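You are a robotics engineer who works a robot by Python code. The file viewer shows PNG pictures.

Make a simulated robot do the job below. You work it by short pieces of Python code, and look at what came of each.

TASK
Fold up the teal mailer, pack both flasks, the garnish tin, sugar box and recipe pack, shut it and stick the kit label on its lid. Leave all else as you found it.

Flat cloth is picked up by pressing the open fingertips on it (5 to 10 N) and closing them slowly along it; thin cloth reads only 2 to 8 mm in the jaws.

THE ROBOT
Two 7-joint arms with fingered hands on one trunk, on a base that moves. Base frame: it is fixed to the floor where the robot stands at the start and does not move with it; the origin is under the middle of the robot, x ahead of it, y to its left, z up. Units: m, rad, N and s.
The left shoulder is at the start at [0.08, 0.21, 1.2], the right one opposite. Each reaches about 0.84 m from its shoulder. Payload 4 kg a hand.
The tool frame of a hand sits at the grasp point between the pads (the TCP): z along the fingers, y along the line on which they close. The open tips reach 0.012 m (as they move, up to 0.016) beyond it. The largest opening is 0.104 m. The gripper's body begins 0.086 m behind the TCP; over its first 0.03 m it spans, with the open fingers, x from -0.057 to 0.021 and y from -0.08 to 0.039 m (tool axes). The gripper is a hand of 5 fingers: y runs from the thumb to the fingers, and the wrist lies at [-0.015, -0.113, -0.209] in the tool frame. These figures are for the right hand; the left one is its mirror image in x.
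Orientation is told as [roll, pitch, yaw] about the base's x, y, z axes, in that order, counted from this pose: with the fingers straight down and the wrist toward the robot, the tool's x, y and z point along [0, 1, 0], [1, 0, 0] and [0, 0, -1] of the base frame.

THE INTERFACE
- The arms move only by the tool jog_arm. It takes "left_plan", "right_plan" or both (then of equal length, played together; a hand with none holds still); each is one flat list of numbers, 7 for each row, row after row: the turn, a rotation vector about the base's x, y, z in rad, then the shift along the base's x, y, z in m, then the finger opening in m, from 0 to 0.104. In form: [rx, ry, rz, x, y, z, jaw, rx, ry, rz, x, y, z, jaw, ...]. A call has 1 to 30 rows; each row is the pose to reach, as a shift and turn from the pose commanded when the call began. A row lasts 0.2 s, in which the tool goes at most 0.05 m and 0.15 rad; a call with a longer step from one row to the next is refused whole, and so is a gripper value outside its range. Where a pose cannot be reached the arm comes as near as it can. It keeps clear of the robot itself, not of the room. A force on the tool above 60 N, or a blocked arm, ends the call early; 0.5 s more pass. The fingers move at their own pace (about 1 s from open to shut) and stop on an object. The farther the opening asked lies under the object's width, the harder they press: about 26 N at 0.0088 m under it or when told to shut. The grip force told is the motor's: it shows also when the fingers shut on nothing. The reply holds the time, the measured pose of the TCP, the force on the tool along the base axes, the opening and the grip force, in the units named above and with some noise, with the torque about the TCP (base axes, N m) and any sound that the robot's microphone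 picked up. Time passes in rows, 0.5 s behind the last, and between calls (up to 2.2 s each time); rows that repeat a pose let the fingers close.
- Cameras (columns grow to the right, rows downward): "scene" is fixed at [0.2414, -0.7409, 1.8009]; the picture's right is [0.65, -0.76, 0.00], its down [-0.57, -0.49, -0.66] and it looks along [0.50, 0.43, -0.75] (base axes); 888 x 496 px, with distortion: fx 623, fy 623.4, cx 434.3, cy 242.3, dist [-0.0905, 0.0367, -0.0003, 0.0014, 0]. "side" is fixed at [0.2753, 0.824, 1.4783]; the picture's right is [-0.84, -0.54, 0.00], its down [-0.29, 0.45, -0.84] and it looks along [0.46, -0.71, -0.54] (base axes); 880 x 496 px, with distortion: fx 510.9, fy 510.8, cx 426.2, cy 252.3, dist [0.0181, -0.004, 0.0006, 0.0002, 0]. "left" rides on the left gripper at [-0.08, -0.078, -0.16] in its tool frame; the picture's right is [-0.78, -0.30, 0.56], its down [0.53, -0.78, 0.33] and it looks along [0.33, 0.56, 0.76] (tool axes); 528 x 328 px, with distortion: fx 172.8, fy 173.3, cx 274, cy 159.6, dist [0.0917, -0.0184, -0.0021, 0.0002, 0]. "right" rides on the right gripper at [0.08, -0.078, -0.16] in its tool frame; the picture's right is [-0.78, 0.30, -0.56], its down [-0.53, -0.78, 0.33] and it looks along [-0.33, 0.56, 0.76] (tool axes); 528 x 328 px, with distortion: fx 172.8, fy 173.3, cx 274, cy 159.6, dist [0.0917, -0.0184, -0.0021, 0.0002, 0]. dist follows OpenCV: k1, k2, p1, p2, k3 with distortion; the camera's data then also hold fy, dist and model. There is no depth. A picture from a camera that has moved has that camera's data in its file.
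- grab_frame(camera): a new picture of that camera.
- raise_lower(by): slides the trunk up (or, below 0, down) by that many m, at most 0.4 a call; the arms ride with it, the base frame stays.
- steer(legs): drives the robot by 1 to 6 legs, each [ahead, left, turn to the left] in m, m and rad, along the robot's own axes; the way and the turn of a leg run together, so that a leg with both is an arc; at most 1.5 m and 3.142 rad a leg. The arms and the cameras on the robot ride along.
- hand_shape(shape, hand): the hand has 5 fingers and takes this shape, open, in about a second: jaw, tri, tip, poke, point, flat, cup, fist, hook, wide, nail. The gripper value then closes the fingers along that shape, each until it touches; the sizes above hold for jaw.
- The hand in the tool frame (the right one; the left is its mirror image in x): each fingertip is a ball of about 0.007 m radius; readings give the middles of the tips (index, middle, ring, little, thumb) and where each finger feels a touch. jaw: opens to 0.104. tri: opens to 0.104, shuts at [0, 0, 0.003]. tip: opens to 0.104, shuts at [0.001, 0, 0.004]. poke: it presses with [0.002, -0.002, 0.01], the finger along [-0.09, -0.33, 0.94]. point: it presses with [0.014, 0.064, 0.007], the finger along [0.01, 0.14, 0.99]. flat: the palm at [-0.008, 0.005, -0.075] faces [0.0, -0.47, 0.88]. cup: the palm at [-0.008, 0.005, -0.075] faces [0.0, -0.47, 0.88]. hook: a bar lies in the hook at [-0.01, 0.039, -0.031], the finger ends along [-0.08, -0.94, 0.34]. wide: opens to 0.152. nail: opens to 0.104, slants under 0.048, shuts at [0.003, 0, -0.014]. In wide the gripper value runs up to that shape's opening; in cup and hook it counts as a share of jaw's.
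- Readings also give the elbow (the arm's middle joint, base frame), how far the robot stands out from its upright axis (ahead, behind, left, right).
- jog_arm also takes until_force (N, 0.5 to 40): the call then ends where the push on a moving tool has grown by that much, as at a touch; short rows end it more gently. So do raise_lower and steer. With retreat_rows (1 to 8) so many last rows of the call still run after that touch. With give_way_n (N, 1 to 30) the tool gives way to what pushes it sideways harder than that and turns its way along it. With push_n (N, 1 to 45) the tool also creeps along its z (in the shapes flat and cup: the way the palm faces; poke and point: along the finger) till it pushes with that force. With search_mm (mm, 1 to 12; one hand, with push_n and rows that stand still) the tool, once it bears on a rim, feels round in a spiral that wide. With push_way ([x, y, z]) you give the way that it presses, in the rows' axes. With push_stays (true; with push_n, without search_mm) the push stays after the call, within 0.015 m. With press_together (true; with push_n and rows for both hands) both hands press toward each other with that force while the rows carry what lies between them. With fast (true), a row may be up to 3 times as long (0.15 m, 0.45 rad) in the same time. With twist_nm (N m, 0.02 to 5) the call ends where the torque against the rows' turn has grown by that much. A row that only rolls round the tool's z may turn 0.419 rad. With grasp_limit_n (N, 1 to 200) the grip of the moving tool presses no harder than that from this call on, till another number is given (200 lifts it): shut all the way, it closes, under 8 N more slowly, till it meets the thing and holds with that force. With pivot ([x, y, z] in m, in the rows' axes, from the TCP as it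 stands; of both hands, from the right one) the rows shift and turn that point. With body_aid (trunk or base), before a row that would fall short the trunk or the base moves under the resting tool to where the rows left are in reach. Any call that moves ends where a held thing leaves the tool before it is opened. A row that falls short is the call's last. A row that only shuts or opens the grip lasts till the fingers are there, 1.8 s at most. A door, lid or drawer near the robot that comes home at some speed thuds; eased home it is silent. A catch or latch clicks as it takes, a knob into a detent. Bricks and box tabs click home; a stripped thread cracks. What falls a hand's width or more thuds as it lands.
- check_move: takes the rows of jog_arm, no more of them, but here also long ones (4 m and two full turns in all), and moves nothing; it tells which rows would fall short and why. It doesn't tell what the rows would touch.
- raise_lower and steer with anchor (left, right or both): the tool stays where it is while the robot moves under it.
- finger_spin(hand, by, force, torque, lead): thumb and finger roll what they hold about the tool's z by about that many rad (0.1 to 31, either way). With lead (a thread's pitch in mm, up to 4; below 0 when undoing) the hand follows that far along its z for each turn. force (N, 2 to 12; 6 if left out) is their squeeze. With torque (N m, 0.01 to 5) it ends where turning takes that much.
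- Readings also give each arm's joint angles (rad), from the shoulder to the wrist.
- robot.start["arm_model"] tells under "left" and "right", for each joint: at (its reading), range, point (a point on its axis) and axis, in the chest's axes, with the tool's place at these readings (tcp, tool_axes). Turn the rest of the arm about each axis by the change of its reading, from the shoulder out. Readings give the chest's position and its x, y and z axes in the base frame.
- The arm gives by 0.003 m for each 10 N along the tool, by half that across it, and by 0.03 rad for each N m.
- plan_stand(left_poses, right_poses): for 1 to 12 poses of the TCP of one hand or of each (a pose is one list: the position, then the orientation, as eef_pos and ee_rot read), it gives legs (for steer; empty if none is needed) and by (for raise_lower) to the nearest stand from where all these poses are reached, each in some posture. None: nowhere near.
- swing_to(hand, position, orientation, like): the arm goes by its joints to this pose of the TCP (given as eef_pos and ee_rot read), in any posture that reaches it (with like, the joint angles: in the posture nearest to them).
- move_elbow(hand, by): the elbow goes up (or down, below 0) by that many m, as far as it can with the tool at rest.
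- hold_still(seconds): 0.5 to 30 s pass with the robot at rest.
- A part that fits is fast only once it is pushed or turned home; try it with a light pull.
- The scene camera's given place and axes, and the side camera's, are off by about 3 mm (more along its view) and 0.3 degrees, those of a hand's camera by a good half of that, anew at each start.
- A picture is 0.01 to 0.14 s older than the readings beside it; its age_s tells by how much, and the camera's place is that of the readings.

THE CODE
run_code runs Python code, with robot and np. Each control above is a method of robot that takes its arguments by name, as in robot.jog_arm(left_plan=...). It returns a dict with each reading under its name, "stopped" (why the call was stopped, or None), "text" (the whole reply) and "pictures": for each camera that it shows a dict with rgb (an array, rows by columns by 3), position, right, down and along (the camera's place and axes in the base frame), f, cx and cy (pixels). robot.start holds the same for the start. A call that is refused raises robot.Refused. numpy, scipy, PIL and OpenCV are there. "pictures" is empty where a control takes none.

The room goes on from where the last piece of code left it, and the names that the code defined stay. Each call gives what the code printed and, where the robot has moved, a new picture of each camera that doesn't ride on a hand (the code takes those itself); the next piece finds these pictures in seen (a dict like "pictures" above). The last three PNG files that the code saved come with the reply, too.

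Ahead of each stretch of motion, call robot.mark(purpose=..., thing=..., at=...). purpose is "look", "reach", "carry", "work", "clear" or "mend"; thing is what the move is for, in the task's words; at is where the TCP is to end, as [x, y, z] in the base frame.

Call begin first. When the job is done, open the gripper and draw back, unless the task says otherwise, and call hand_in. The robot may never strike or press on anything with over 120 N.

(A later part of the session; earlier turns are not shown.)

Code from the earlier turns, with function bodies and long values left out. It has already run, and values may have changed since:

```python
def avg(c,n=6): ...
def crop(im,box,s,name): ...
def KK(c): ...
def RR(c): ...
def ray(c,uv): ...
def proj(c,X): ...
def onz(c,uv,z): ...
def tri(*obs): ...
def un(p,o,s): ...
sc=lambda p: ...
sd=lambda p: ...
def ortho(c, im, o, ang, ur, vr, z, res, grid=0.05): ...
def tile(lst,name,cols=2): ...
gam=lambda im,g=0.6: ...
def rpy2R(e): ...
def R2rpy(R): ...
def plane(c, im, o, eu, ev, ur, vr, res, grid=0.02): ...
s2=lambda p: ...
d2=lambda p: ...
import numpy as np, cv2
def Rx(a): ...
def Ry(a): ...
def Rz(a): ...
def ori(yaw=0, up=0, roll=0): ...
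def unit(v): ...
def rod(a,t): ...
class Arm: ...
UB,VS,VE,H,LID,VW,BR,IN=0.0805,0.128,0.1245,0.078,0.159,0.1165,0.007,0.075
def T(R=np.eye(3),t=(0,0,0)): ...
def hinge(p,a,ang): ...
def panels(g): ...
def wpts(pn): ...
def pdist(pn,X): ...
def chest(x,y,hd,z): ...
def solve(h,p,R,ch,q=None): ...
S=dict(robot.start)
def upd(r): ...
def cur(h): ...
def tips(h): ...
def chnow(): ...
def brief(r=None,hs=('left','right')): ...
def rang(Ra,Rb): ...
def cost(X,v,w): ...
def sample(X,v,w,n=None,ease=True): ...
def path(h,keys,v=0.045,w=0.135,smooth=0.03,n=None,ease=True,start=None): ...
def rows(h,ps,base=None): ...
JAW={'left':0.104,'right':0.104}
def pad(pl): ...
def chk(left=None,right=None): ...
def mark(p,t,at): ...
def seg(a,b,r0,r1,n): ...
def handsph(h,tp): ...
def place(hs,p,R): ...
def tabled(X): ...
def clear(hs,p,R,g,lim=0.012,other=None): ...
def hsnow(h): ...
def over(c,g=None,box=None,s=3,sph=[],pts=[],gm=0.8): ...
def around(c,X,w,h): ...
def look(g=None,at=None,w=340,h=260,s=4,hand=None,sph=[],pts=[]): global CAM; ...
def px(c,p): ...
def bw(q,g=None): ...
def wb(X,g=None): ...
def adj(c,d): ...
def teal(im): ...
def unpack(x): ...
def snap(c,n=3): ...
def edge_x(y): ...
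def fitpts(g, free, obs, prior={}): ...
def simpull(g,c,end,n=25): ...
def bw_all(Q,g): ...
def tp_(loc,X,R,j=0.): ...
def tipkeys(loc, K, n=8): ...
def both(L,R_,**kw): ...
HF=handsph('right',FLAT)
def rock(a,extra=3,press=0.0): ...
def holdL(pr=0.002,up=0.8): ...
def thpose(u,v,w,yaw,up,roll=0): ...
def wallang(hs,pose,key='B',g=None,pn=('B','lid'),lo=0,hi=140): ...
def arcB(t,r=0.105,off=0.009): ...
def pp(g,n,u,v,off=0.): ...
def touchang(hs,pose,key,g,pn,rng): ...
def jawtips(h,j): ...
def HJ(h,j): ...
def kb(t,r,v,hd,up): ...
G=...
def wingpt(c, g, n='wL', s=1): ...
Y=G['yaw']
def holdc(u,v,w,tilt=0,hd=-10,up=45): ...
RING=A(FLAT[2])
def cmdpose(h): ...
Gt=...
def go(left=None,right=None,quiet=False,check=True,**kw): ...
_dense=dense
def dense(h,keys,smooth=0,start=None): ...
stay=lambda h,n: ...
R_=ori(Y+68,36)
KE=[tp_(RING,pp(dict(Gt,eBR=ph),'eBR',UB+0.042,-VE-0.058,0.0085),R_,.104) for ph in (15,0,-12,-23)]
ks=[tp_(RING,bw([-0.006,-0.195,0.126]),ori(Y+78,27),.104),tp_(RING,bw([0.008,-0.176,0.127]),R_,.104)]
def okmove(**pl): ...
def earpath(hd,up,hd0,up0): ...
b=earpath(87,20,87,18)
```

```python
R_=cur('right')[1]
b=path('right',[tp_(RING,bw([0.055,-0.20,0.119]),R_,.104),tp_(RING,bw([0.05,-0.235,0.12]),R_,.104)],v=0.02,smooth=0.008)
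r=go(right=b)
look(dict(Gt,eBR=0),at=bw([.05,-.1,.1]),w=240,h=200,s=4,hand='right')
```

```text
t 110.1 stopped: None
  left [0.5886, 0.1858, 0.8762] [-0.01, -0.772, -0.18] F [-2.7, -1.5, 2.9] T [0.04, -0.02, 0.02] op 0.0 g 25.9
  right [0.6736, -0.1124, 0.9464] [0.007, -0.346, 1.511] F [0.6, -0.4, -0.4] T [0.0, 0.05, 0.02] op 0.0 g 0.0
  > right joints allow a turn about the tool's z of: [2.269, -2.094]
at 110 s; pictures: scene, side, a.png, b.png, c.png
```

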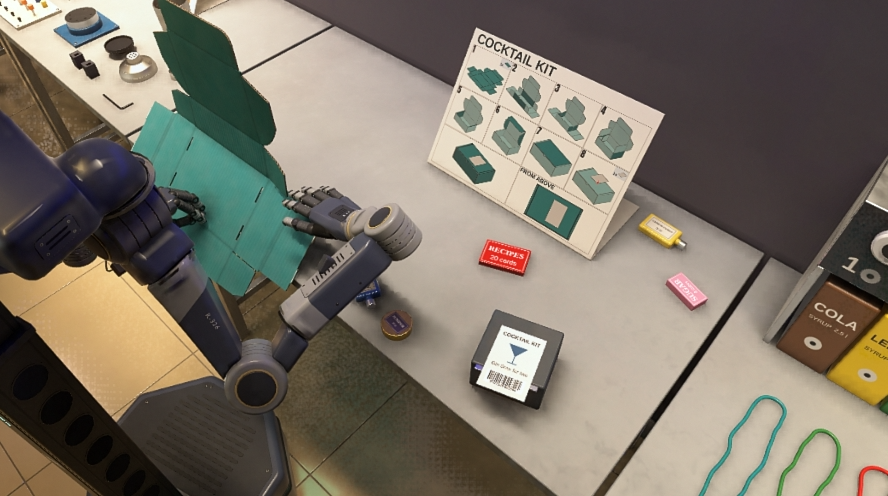

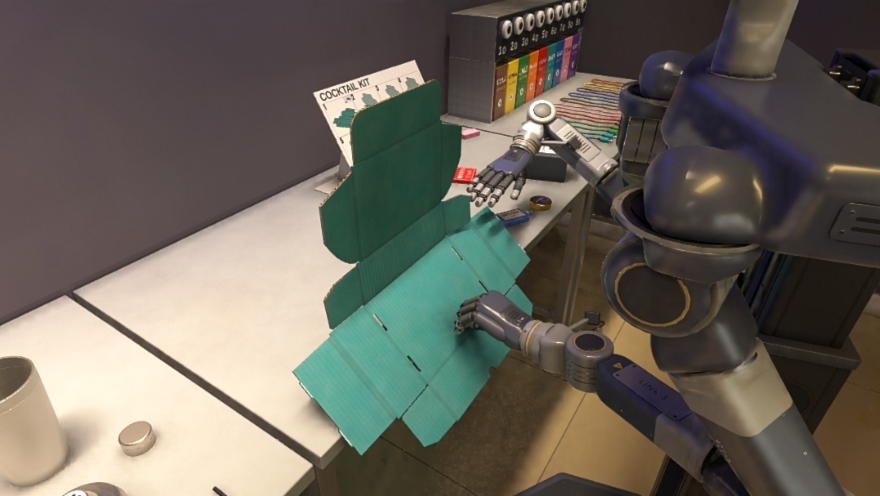

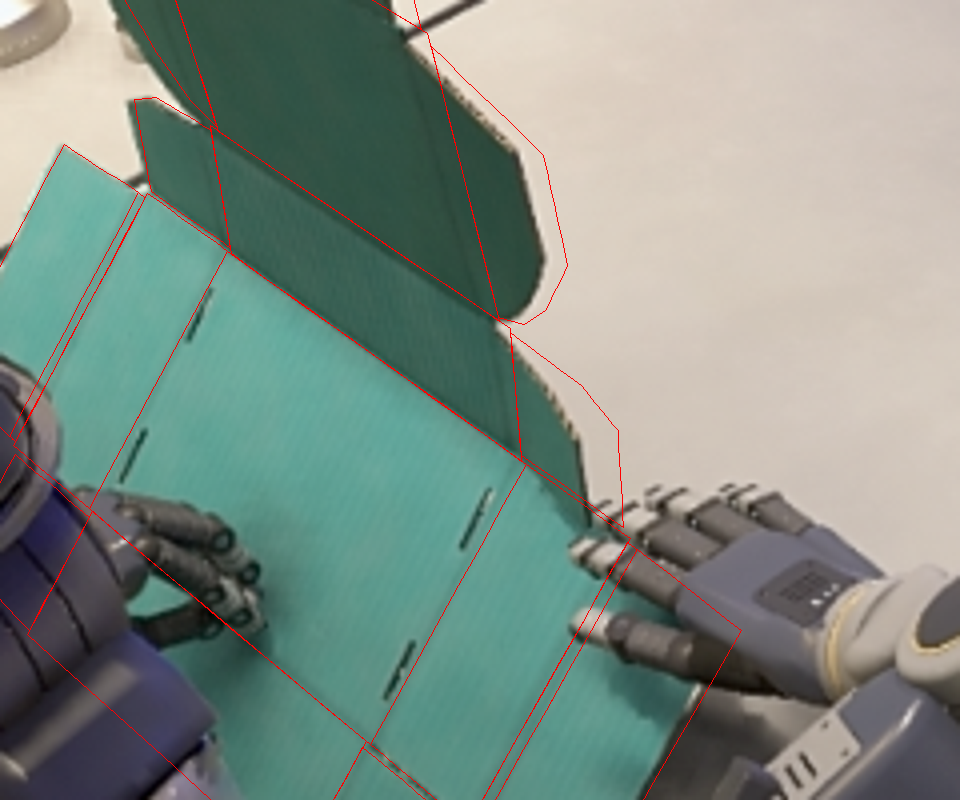

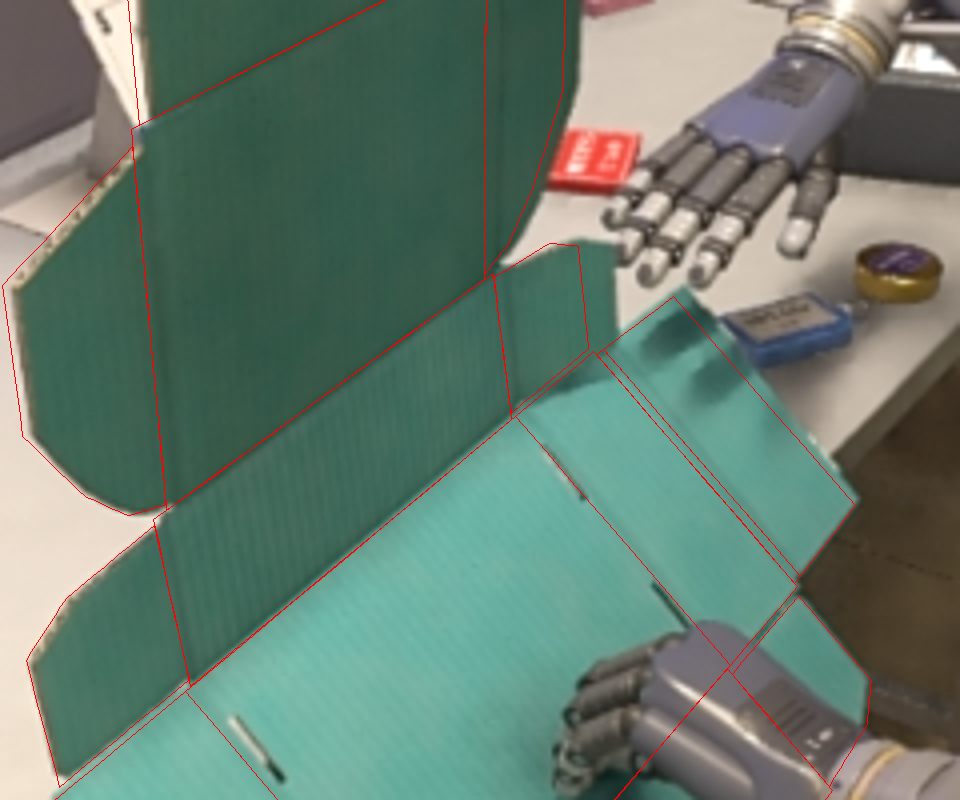

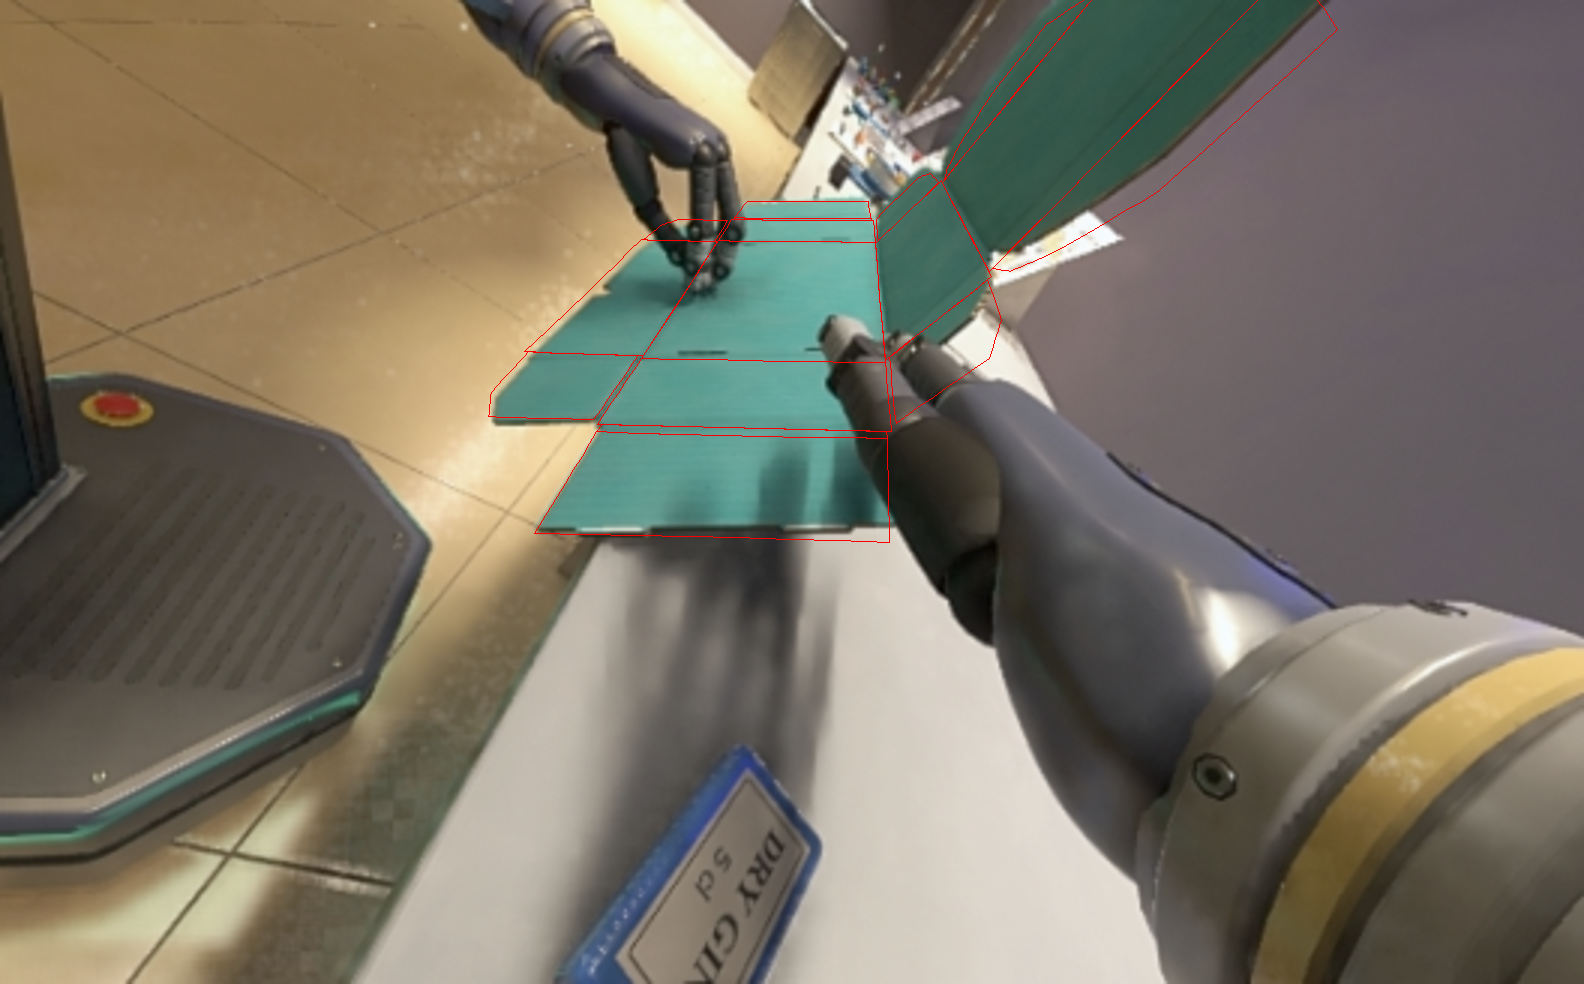

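```python
g1=fitpts(dict(Gt,eBR=13),['x','y','tilt','B','lid','eBR'],[('iL',(.0755,.288),'scene',(65,145)),('wR',(.287,-.186),'scene',(517,153)),('eBL',(.141,.2015),'scene',(128,102)),('bot',(.044,-.121),'scene',(476,519)),('bot',(-.044,-.121),'scene',(400,670)),('eBR',(.141,-.2015),'scene',(579,440)),
('wL',(.287,.186),'side',(17,289)),('eBL',(.141,.2015),'side',(33,661)),('bot',(.044,.121),'side',(258,749)),('eBR',(.153,-.176),'side',(580,240)),('eBR',(.141,-.2015),'side',(614,245))])
R_=cur('right')[1]
b=path('right',[tp_(RING,bw([0.022,-0.212,0.122]),R_,.104),tp_(RING,bw([0.022,-0.181,0.123]),R_,.104),tp_(RING,bw([0.05,-0.181,0.12]),R_,.104),tp_(RING,bw([0.074,-0.179,0.116]),R_,.104)],v=0.02,smooth=0.006)
for k in b: print(clear(HF,*k[:2],g1),end=' ; ')
r=go(right=b)
for i in range(2):
    r=upd(robot.hold_still(seconds=2));print(S['right_mean force'],S['left_mean force'])
b=path('right',[tp_(RING,bw([0.05,-0.20,0.119]),R_,.104),tp_(RING,bw([0.05,-0.245,0.12]),R_,.104)],v=0.025,smooth=0.008)
r=go(right=b)
look(dict(g1,eBR=0),at=bw([.05,-.1,.1]),w=200,h=160,s=4,hand='right')
```

```text
{'x': 0.659, 'y': 0.2071, 'tilt': 40.6082, 'B': 43.1938, 'lid': 7.6332, 'eBR': 12.1066} res [1.7 2.1 1.5 0.4 1.2 0.9 1.6 0.7 0.7 1.4 1.1]
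 ; eBR-ringT:12 ; eBR-ringT:5 ; eBR-ringD:4 ; eBR-ringT:-3 ; eBR-midT:-7 ; eBR-idxD:-3 ; t 111.7 stopped: None
  left [0.5886, 0.186, 0.8778] [-0.009, -0.774, -0.18] F [-4.0, -0.3, 4.3] T [0.11, 0.0, 0.03] op 0.0 g 25.9
  right [0.6954, -0.0552, 0.9427] [0.011, -0.345, 1.513] F [-1.4, 0.1, 0.1] T [-0.01, -0.02, 0.01] op 0.0 g 0.0
  > right_touch: [-, -, [-0.037, 0.1043, -0.0233], -, -]
  > right joints allow a turn about the tool's z of: [2.269, -2.269]
[-0.43, 0.01, -0.13] [-2.9, -0.36, 4.26]
[-0.4, -0.08, 0.06] [-3.24, -0.05, 4.16]
t 117.2 stopped: None
  left [0.5886, 0.1865, 0.8772] [-0.008, -0.77, -0.177] F [-1.6, -0.2, 2.0] T [0.01, -0.04, 0.02] op 0.0 g 26.5
  right [0.6726, -0.1197, 0.946] [0.006, -0.351, 1.509] F [-0.1, 0.4, 0.5] T [0.01, 0.01, 0.01] op 0.0 g 0.0
  > right joints allow a turn about the tool's z of: [2.269, -2.094]
at 117 s; pictures: scene, side, a.png, b.png, c.png
```

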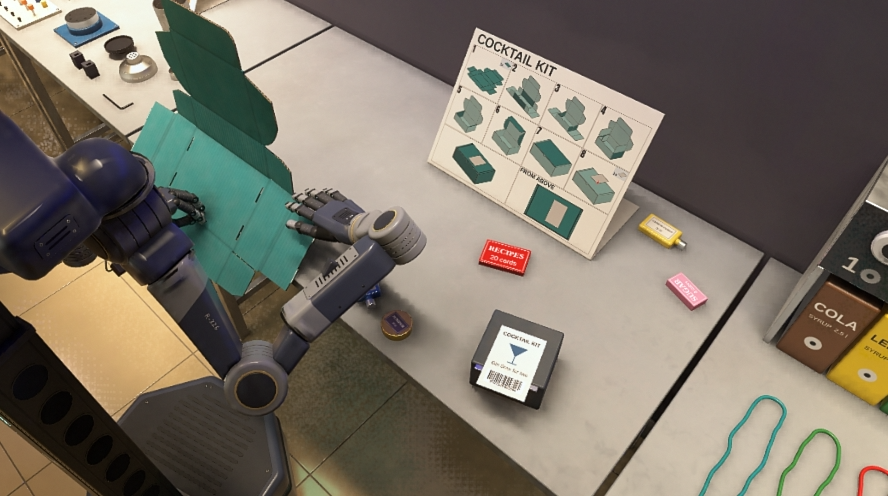

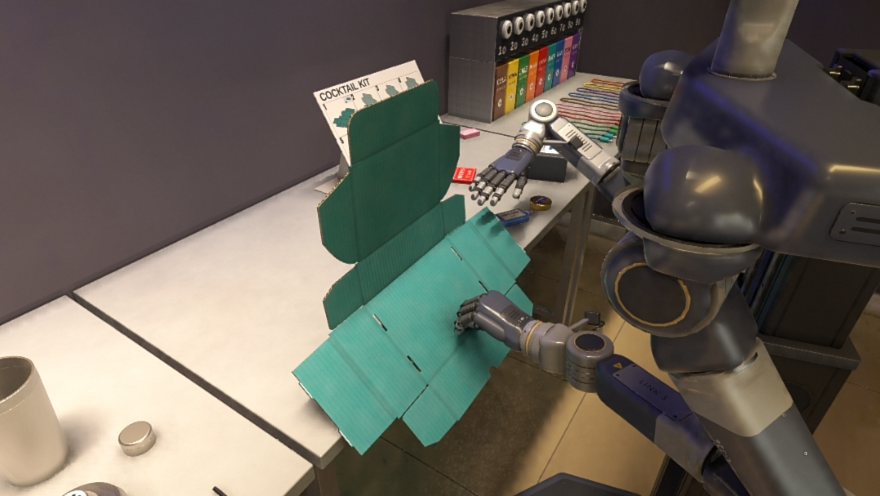

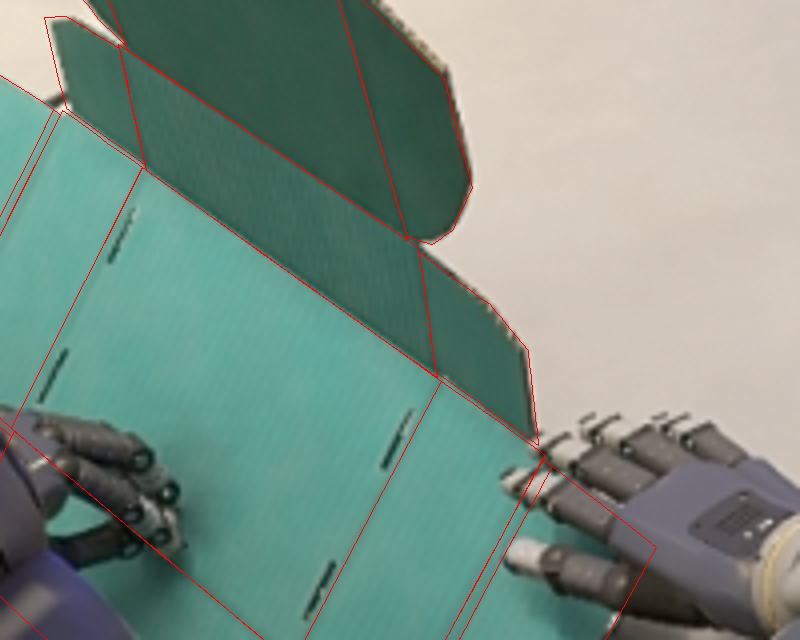

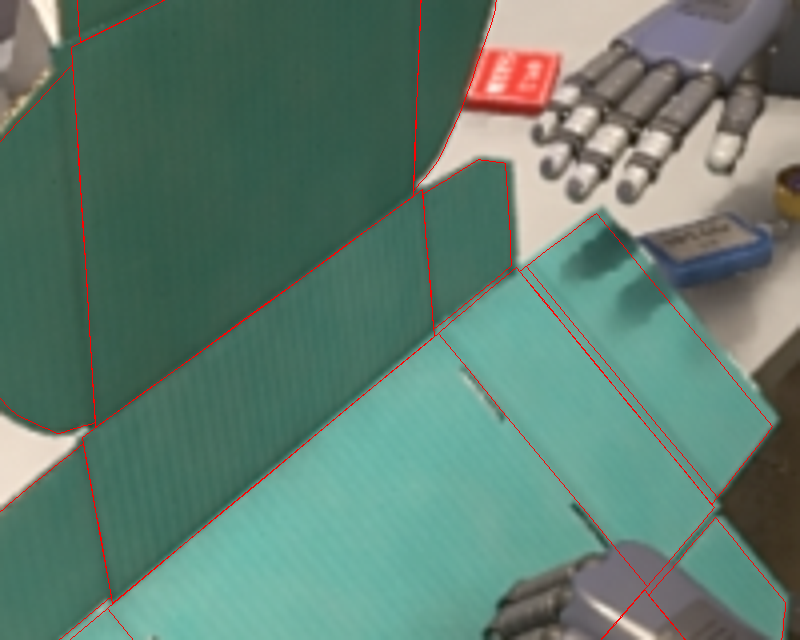

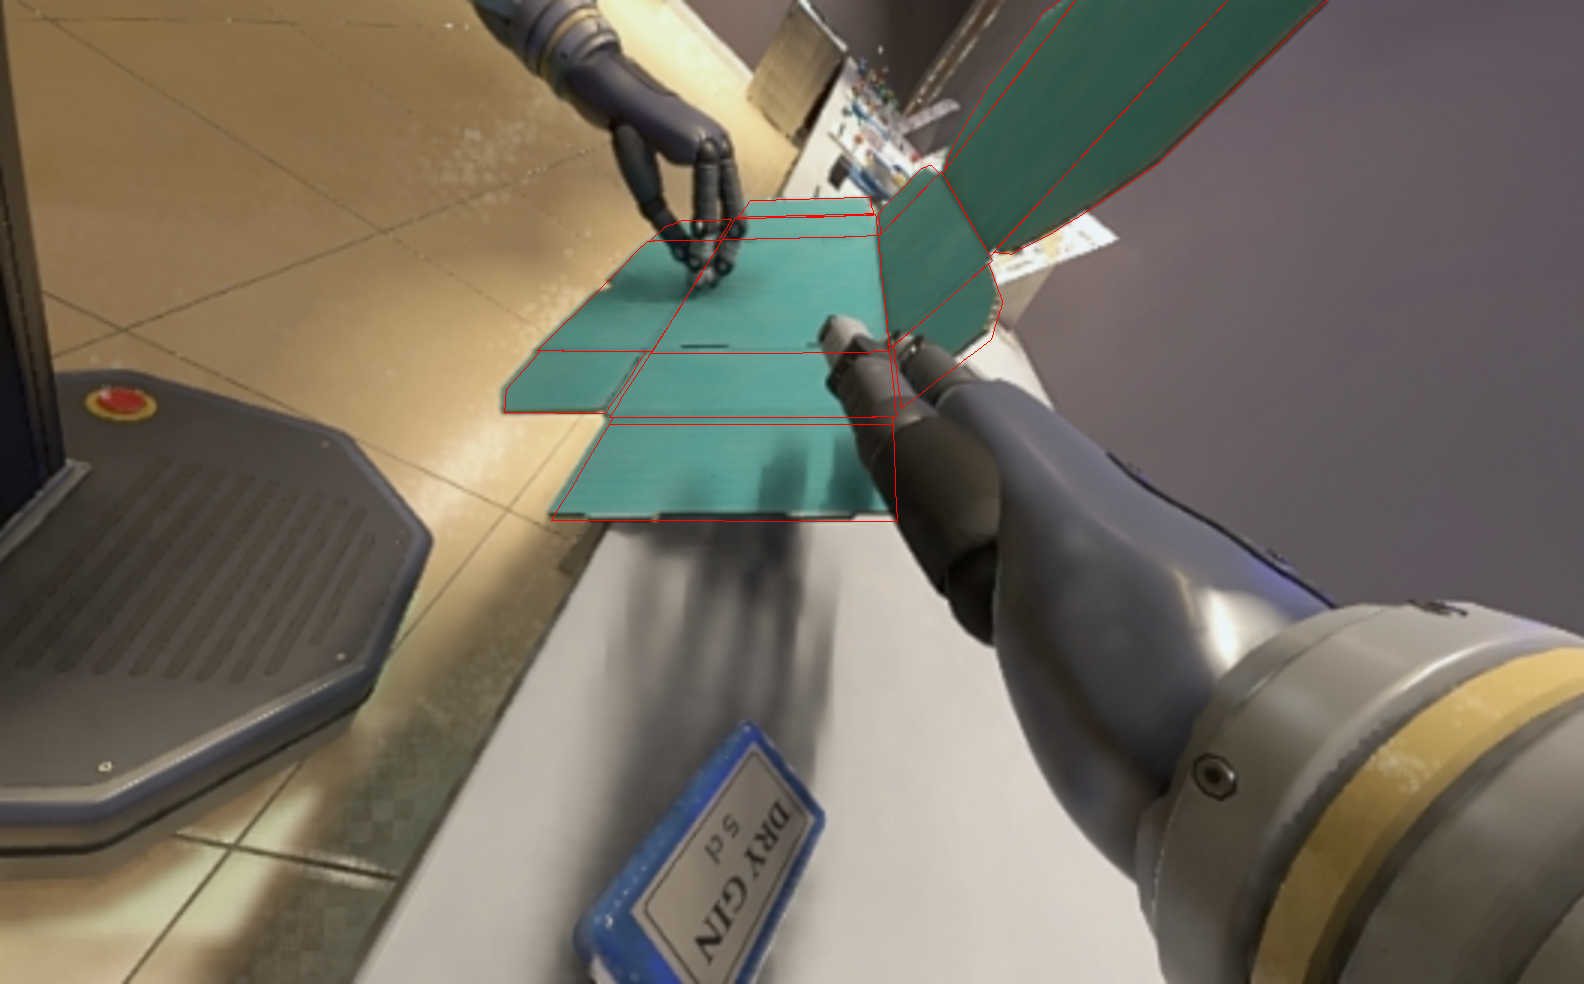

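```python
p,R=cmdpose('left')
G.update(x=0.659,y=0.207,B=41,lid=6,eBR=2)
a1=path('left',[(p+[0.002,0,0.008],R,0),(p+[0.003,0,0.02],R,0)],v=0.003,smooth=0)
a1+=path('left',[holdc(-0.06,-0.012,0.016),holdc(0.014,-0.012,0.016),holdc(0.014,-0.012,0.005)],v=0.03,smooth=0.008,start=a1[-1])
Rk=[tp_(RING,bw([0.12,-0.25,0.09]),ori(Y+88,24),.104),thpose(0.175,-0.27,0.05,90,28)]
b=path('right',Rk,v=0.03,smooth=0.02,n=len(a1)-3)
mark('reach','teal mailer',a1[-1][0])
r=go(left=a1,right=stay('right',3)+b)
look(G,at=bw([.05,0,.05]),w=360,h=280,s=3,hand='right')
```

```text
t 120.8 stopped: None
  left [0.6674, 0.1843, 0.8948] [0.003, -0.783, -0.186] F [-0.2, 0.5, 0.8] T [0.0, 0.02, -0.02] op 0.0 g 22.9
  right [0.8729, -0.0932, 0.8626] [0.0, -0.486, 1.566] F [-0.2, -0.3, -0.4] T [0.02, -0.01, 0.01] op 0.0 g 0.1
  > left joints allow a turn about the tool's z of: [1.396, -1.222]
  > right joints allow a turn about the tool's z of: [4.363, -0.175]
at 121 s; pictures: scene, side, a.png, b.png, c.png
```

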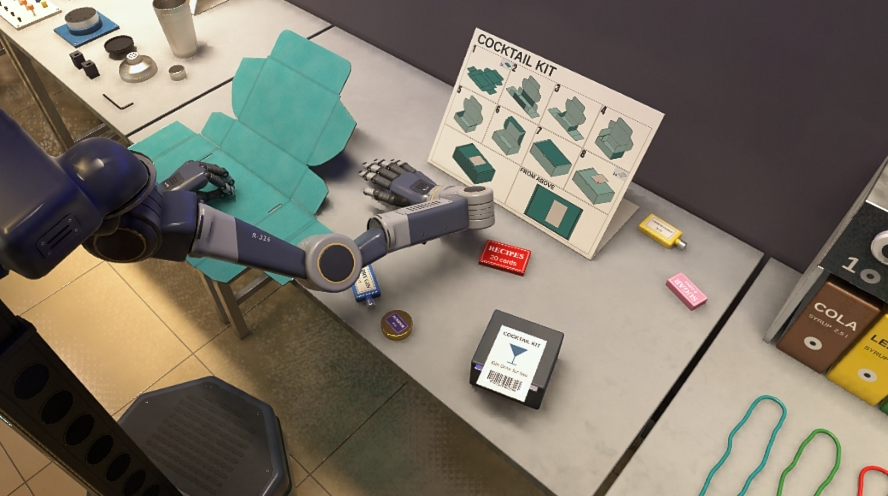

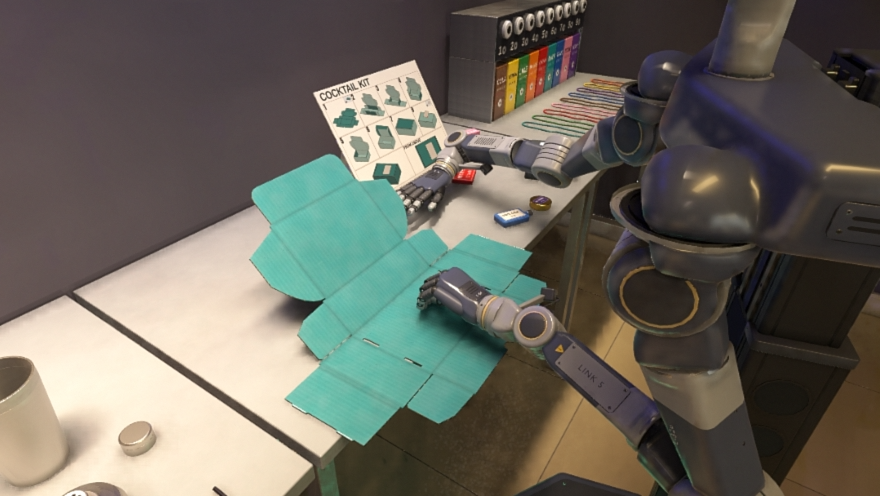

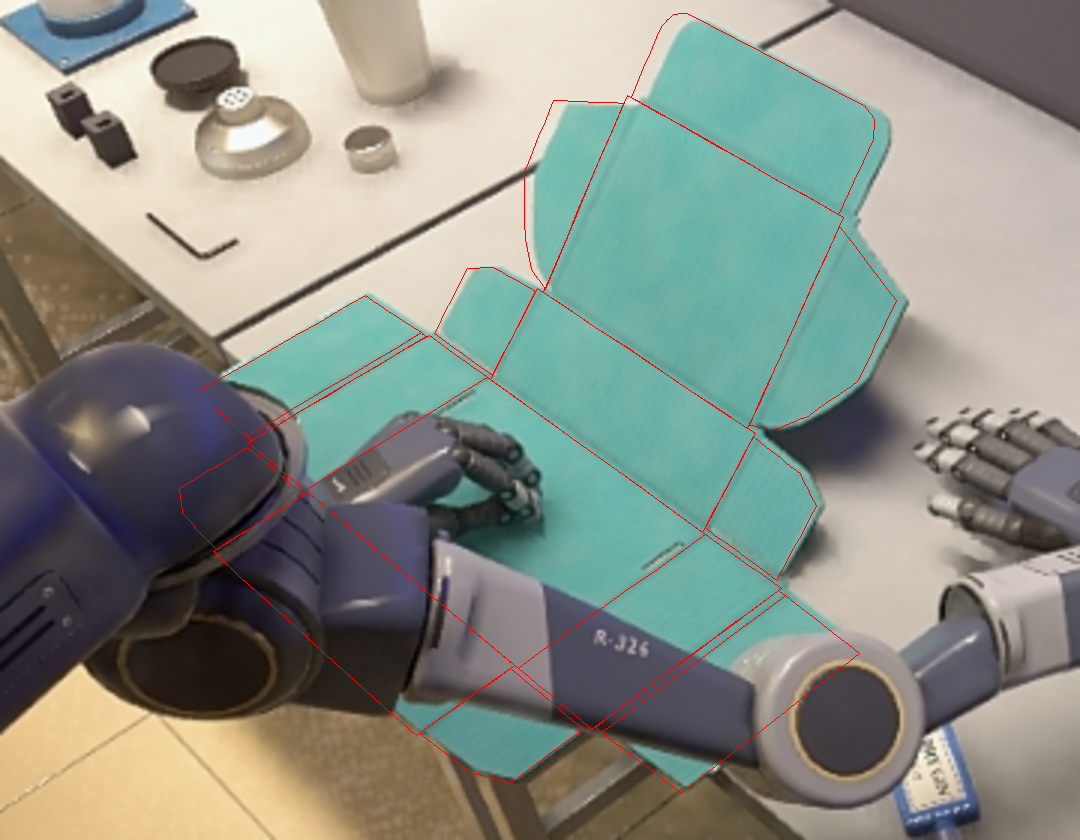

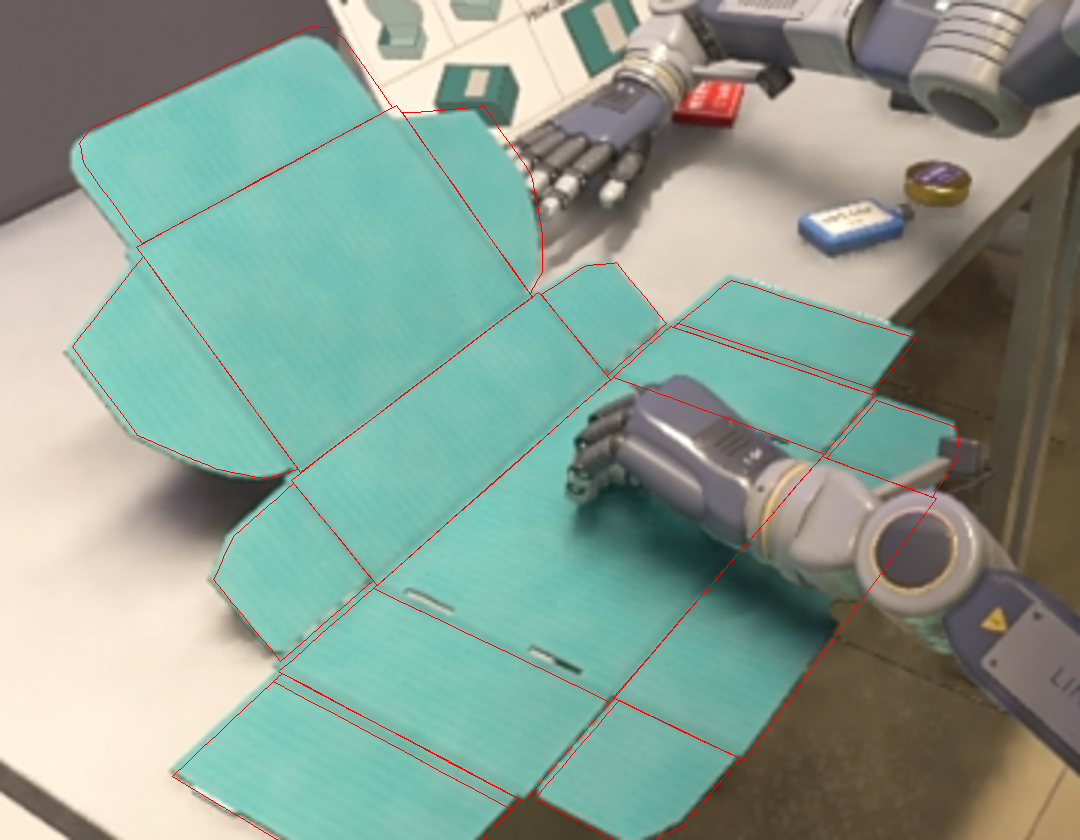

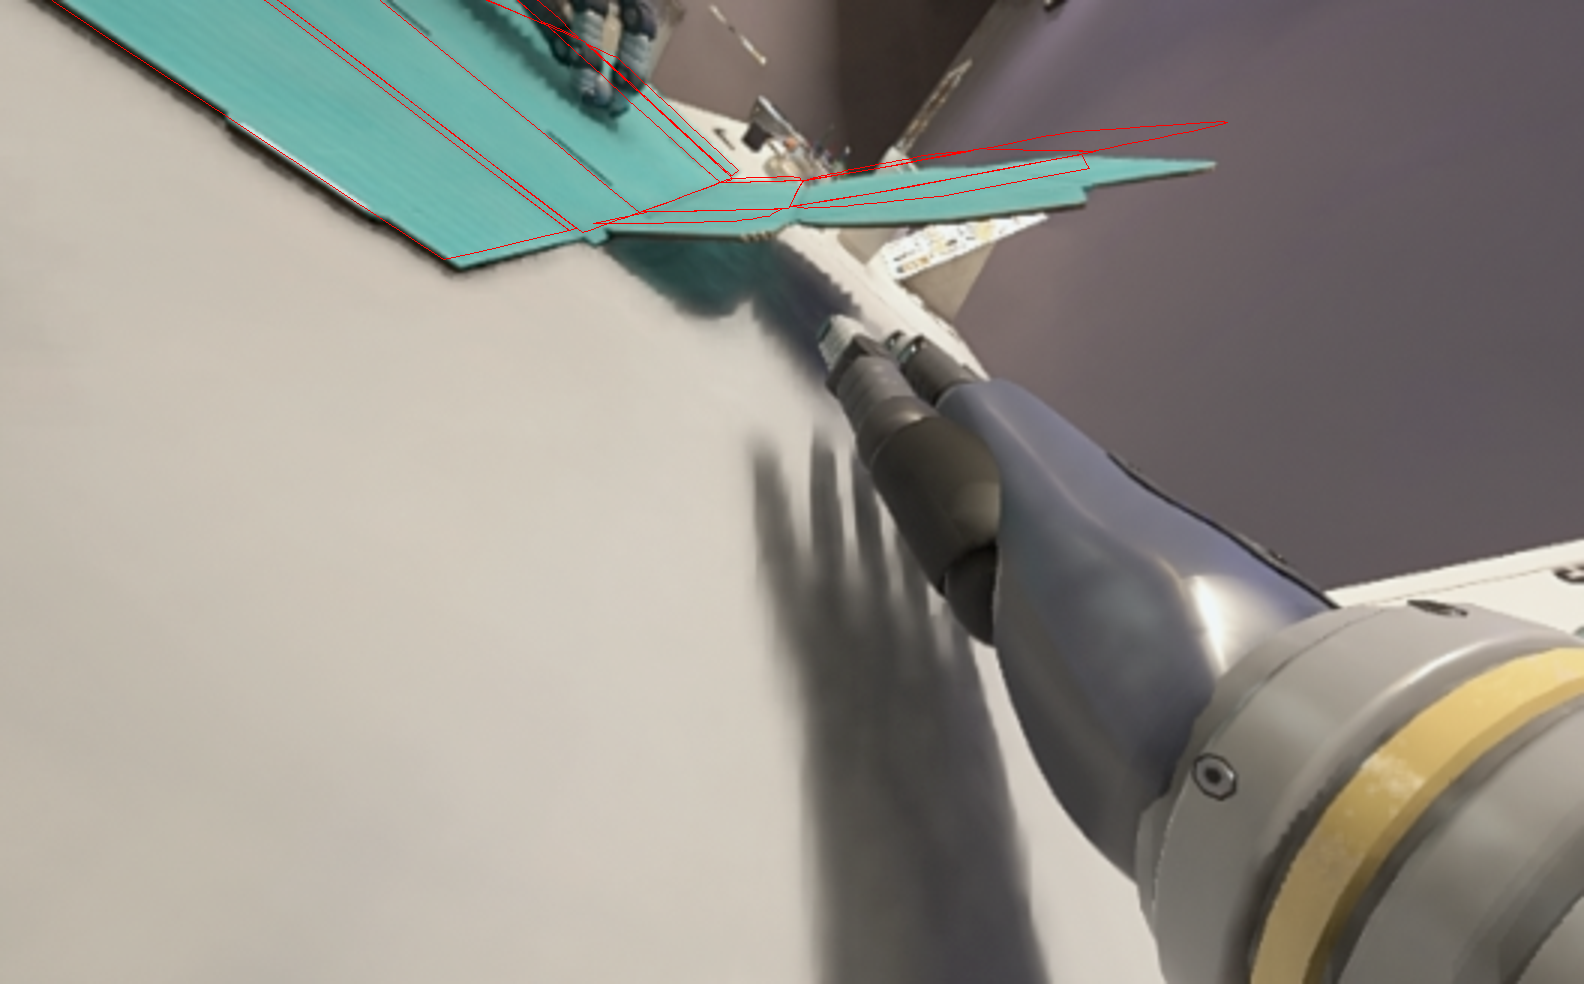

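```python
G.update(x=0.662,y=0.206,B=38.5,lid=5.5)
p,R=cur('left')
KB=[thpose(0.172,-0.16,0.05,90,29),kb(40,.11,-.09,92,31),kb(50,.11,-.07,95,32),kb(60,.108,-.06,97,32),kb(70,.095,-.058,99,32),kb(80,.078,-.058,101,30),kb(90,.064,-.058,102,28)]+[kb(t,.062,-.058,102,26) for t in (100,108,116,123)]
for k in KB:
    a=wallang(HF,k) or 0;a=max(a,38);g=dict(G,B=a);print(a,clear(HF,*k[:2],g),'|',clear(hsnow('left'),*holdc(0.012,-0.02,0)[:2],g,other=place(HF,*k[:2])))
mark('work','teal mailer',KB[-1][0])
r=go(left=[(p-[0,0,0.003],R,0),(p-[0,0,0.006],R,0),(p-[0,0,0.008],R,0)],push_n=15,push_way=[0,0,-1],push_stays=True,quiet=True)
b1=path('right',KB[:2],v=0.035,smooth=0.01);b2=path('right',KB[2:],v=0.014,w=0.06,smooth=0.006,start=KB[1])
r=go(right=b1+b2+[b2[-1]]*3)
look(dict(G,B=122),at=bw([.05,0,.1]),w=360,h=280,s=3,hand='right')
for i in range(4):
    r=upd(robot.hold_still(seconds=3));print(S['time_s'],S['right_mean force'],np.linalg.norm(S['right_mean force']))
```

```text
38 wR-thT:11 | bot-idxT:-3 table-idxT:0
38.0 lid-thT:-1 wR-palm:5 | bot-idxT:-3 table-idxT:0
48.0 lid-thT:-1 | bot-idxT:-3 table-idxT:0
58.0 lid-thT:-1 | bot-idxT:-3 table-idxT:0
69.0 B-thT:10 lid-thT:-0 | bot-idxT:-3 table-idxT:0
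79.0 B-thT:-1 lid-thT:-1 | bot-idxT:-3 table-idxT:0
89.0 B-thT:-1 lid-thT:7 | bot-idxT:-3 table-idxT:0
99.0 B-thT:-1 lid-thT:9 | bot-idxT:-3 table-idxT:0
107.0 B-thT:-1 lid-thT:9 | bot-idxT:-3 table-idxT:0
115.0 B-thT:-1 lid-thT:9 | bot-idxT:-3 table-idxT:0
122.0 B-thT:-1 lid-thT:9 | bot-idxT:-3 table-idxT:0
t 127.2 stopped: None
  left [0.666, 0.1816, 0.8901] [0.002, -0.801, -0.191] F [-3.6, -0.2, 14.9] T [0.1, -0.08, -0.01] op 0.0 g 5.1
  right [0.7614, 0.1275, 0.8735] [0.007, -0.455, 1.765] F [2.9, 1.3, 0.8] T [-0.02, 0.24, -0.13] op 0.0 g 0.0
  > left_mean force: [-3.15, 1.0, 15.13]
  > left_still pressing with: 15
  > left_touch: [-, [0.0119, 0.0033, 0.0086], [0.0326, -0.0037, 0.008], -, -]
  > right_mean force: [2.82, 0.47, 0.92]
  > right_touch: [-, -, -, -, [0.0468, 0.059, -0.0383]]
  > right joints allow a turn about the tool's z of: [2.793, -1.92]
134.9 [1.56, -0.28, 1.42] 2.1280037593951753
138.0 [1.4, -0.48, 0.93] 1.7479416466232505
141.2 [1.6, -0.36, 1.29] 2.086552180032889
144.3 [1.37, -0.4, 1.36] 1.9714208074381279
at 144 s; pictures: scene, side, a.png, b.png, c.png
```

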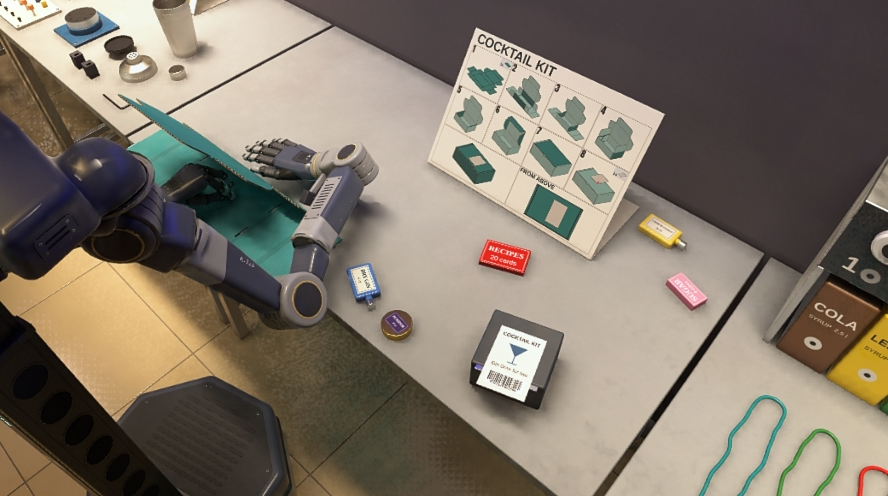

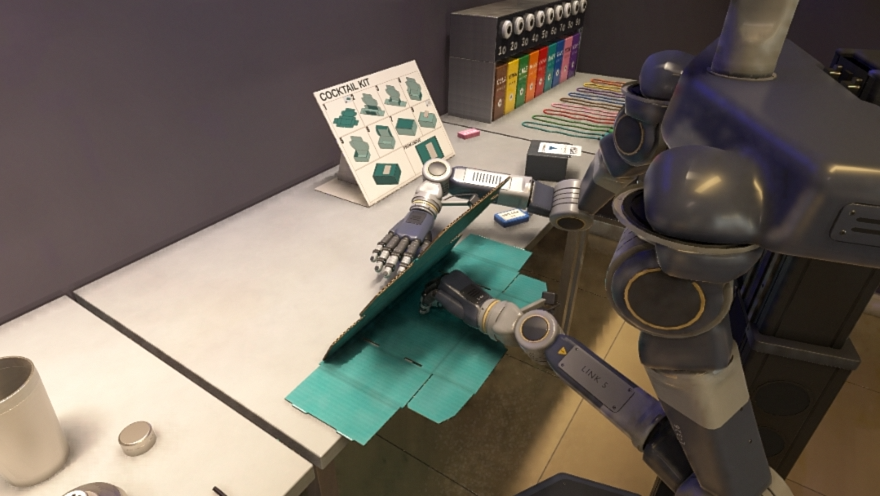

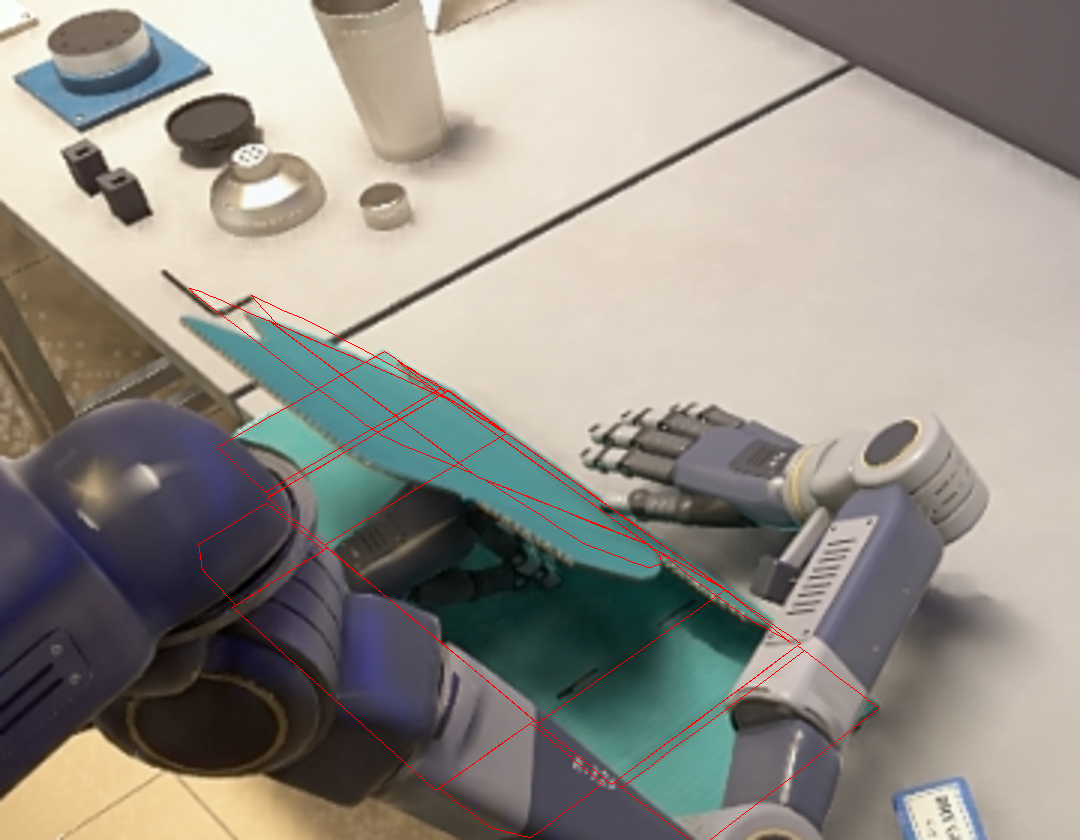

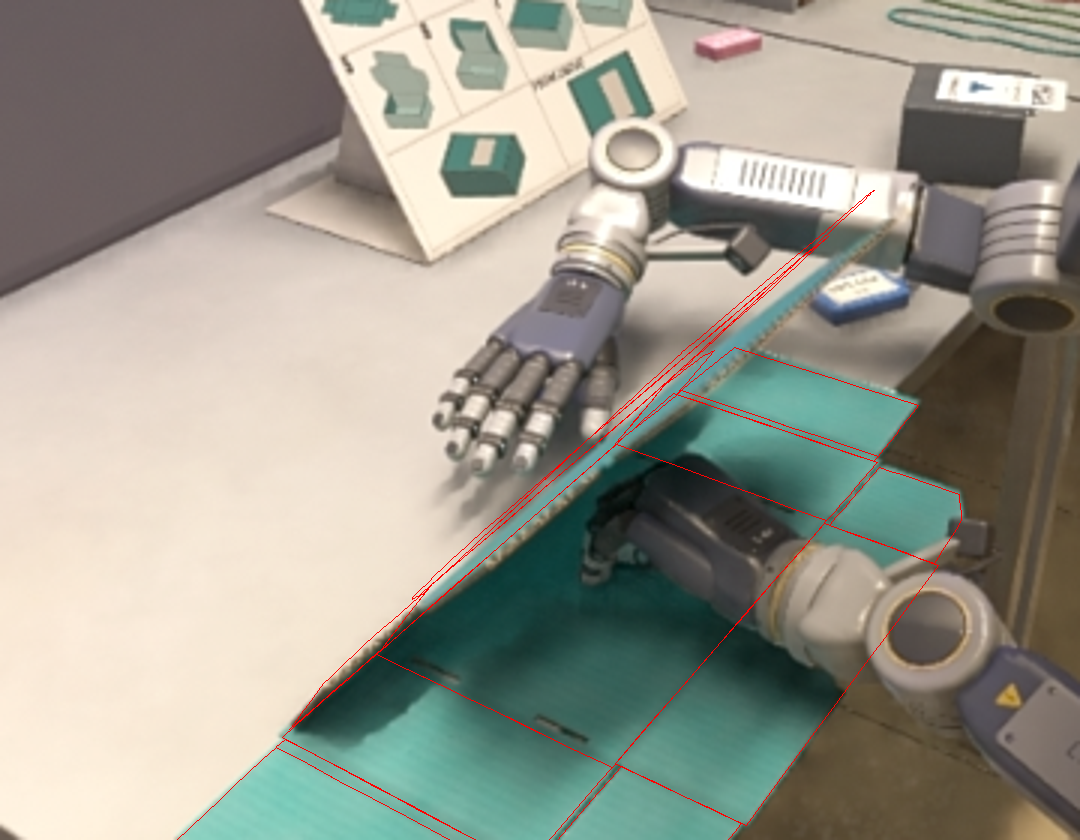

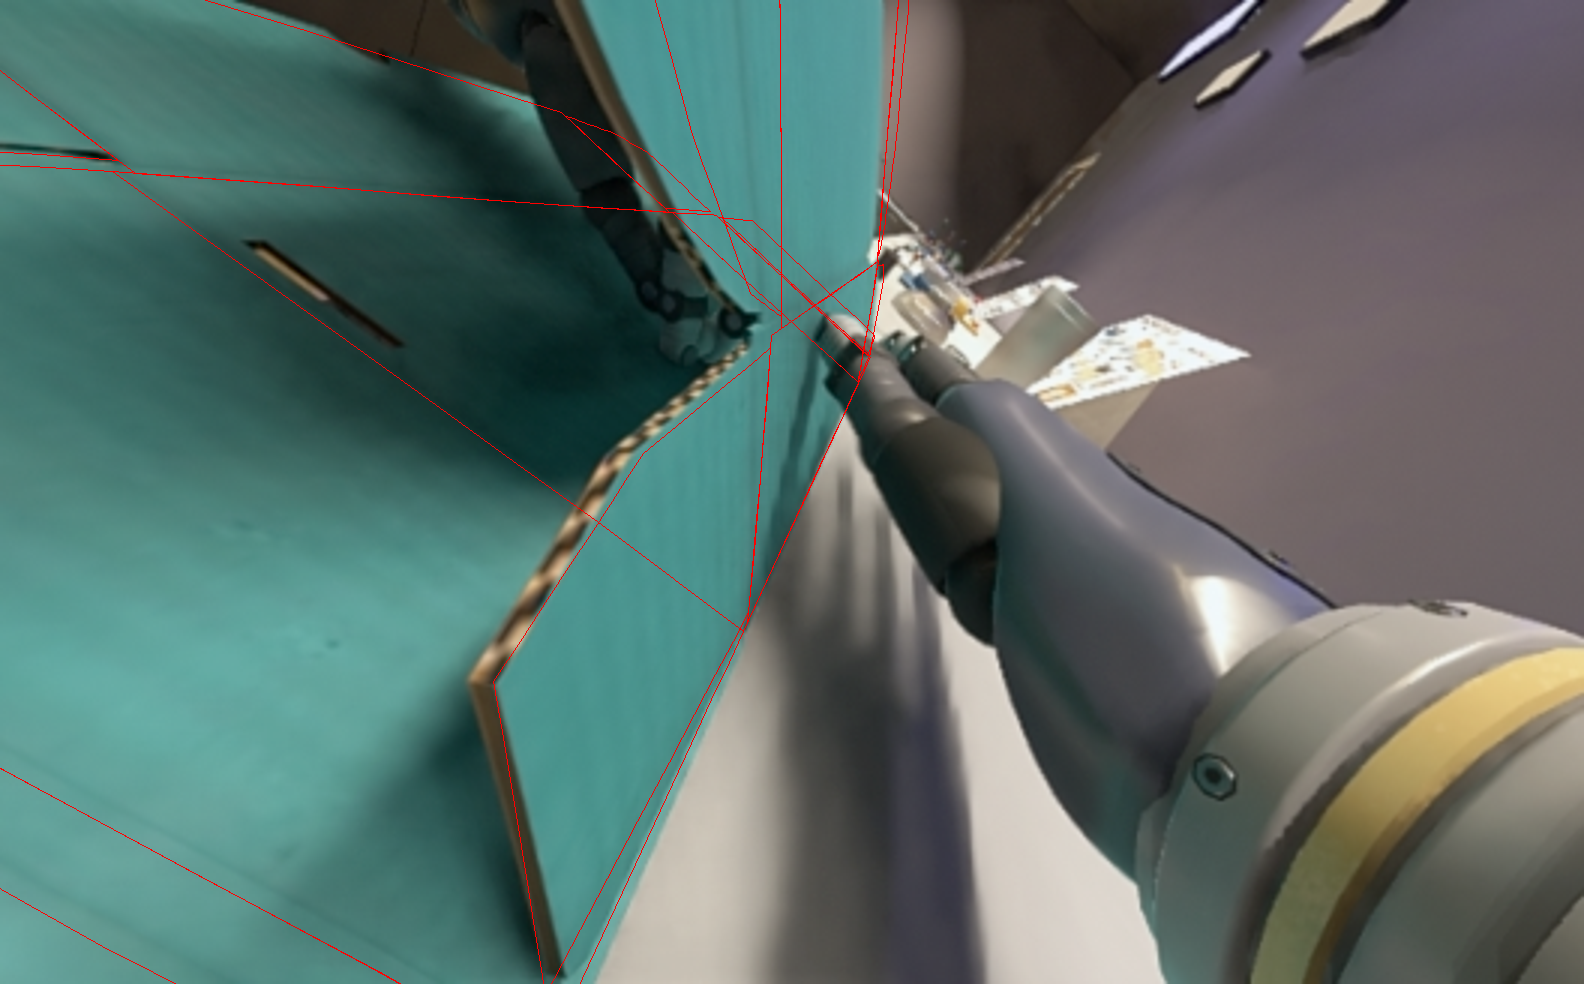

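```python
KR=[kb(t,.062,-.058,102,26) for t in (116,108,100)]+[kb(90,.064,-.06,102,28),kb(80,.075,-.065,101,30),kb(70,.09,-.075,99,32)]
b=path('right',KR,v=0.012,smooth=0.004)
mark('clear','teal mailer',b[-1][0])
r=go(right=b)
def quick(g,at=None,w=300,h=260,s=3.5,hand=None): look(g,at=at,w=w,h=h,s=s,hand=hand)
look(dict(G,B=85,lid=7),at=bw([.07,0,.13]),w=300,h=260,s=3,hand='right')
```

```text
t 146.7 stopped: None
  left [0.666, 0.1816, 0.8901] [0.004, -0.801, -0.191] F [-2.4, 1.3, 14.7] T [0.11, -0.1, -0.01] op 0.0 g 5.2
  right [0.8239, 0.1132, 0.8946] [0.005, -0.558, 1.716] F [-0.4, -0.7, -1.1] T [0.03, 0.02, -0.01] op 0.0 g 0.1
  > left_still pressing with: 15
  > left_touch: [-, [0.0119, 0.003, 0.009], [0.0319, -0.0024, 0.0075], -, -]
  > right_touch: [-, -, -, -, [0.0474, 0.0643, -0.0487]]
  > right joints allow a turn about the tool's z of: [4.189, -1.571]
at 150 s; pictures: scene, side, a.png, b.png, c.png
```

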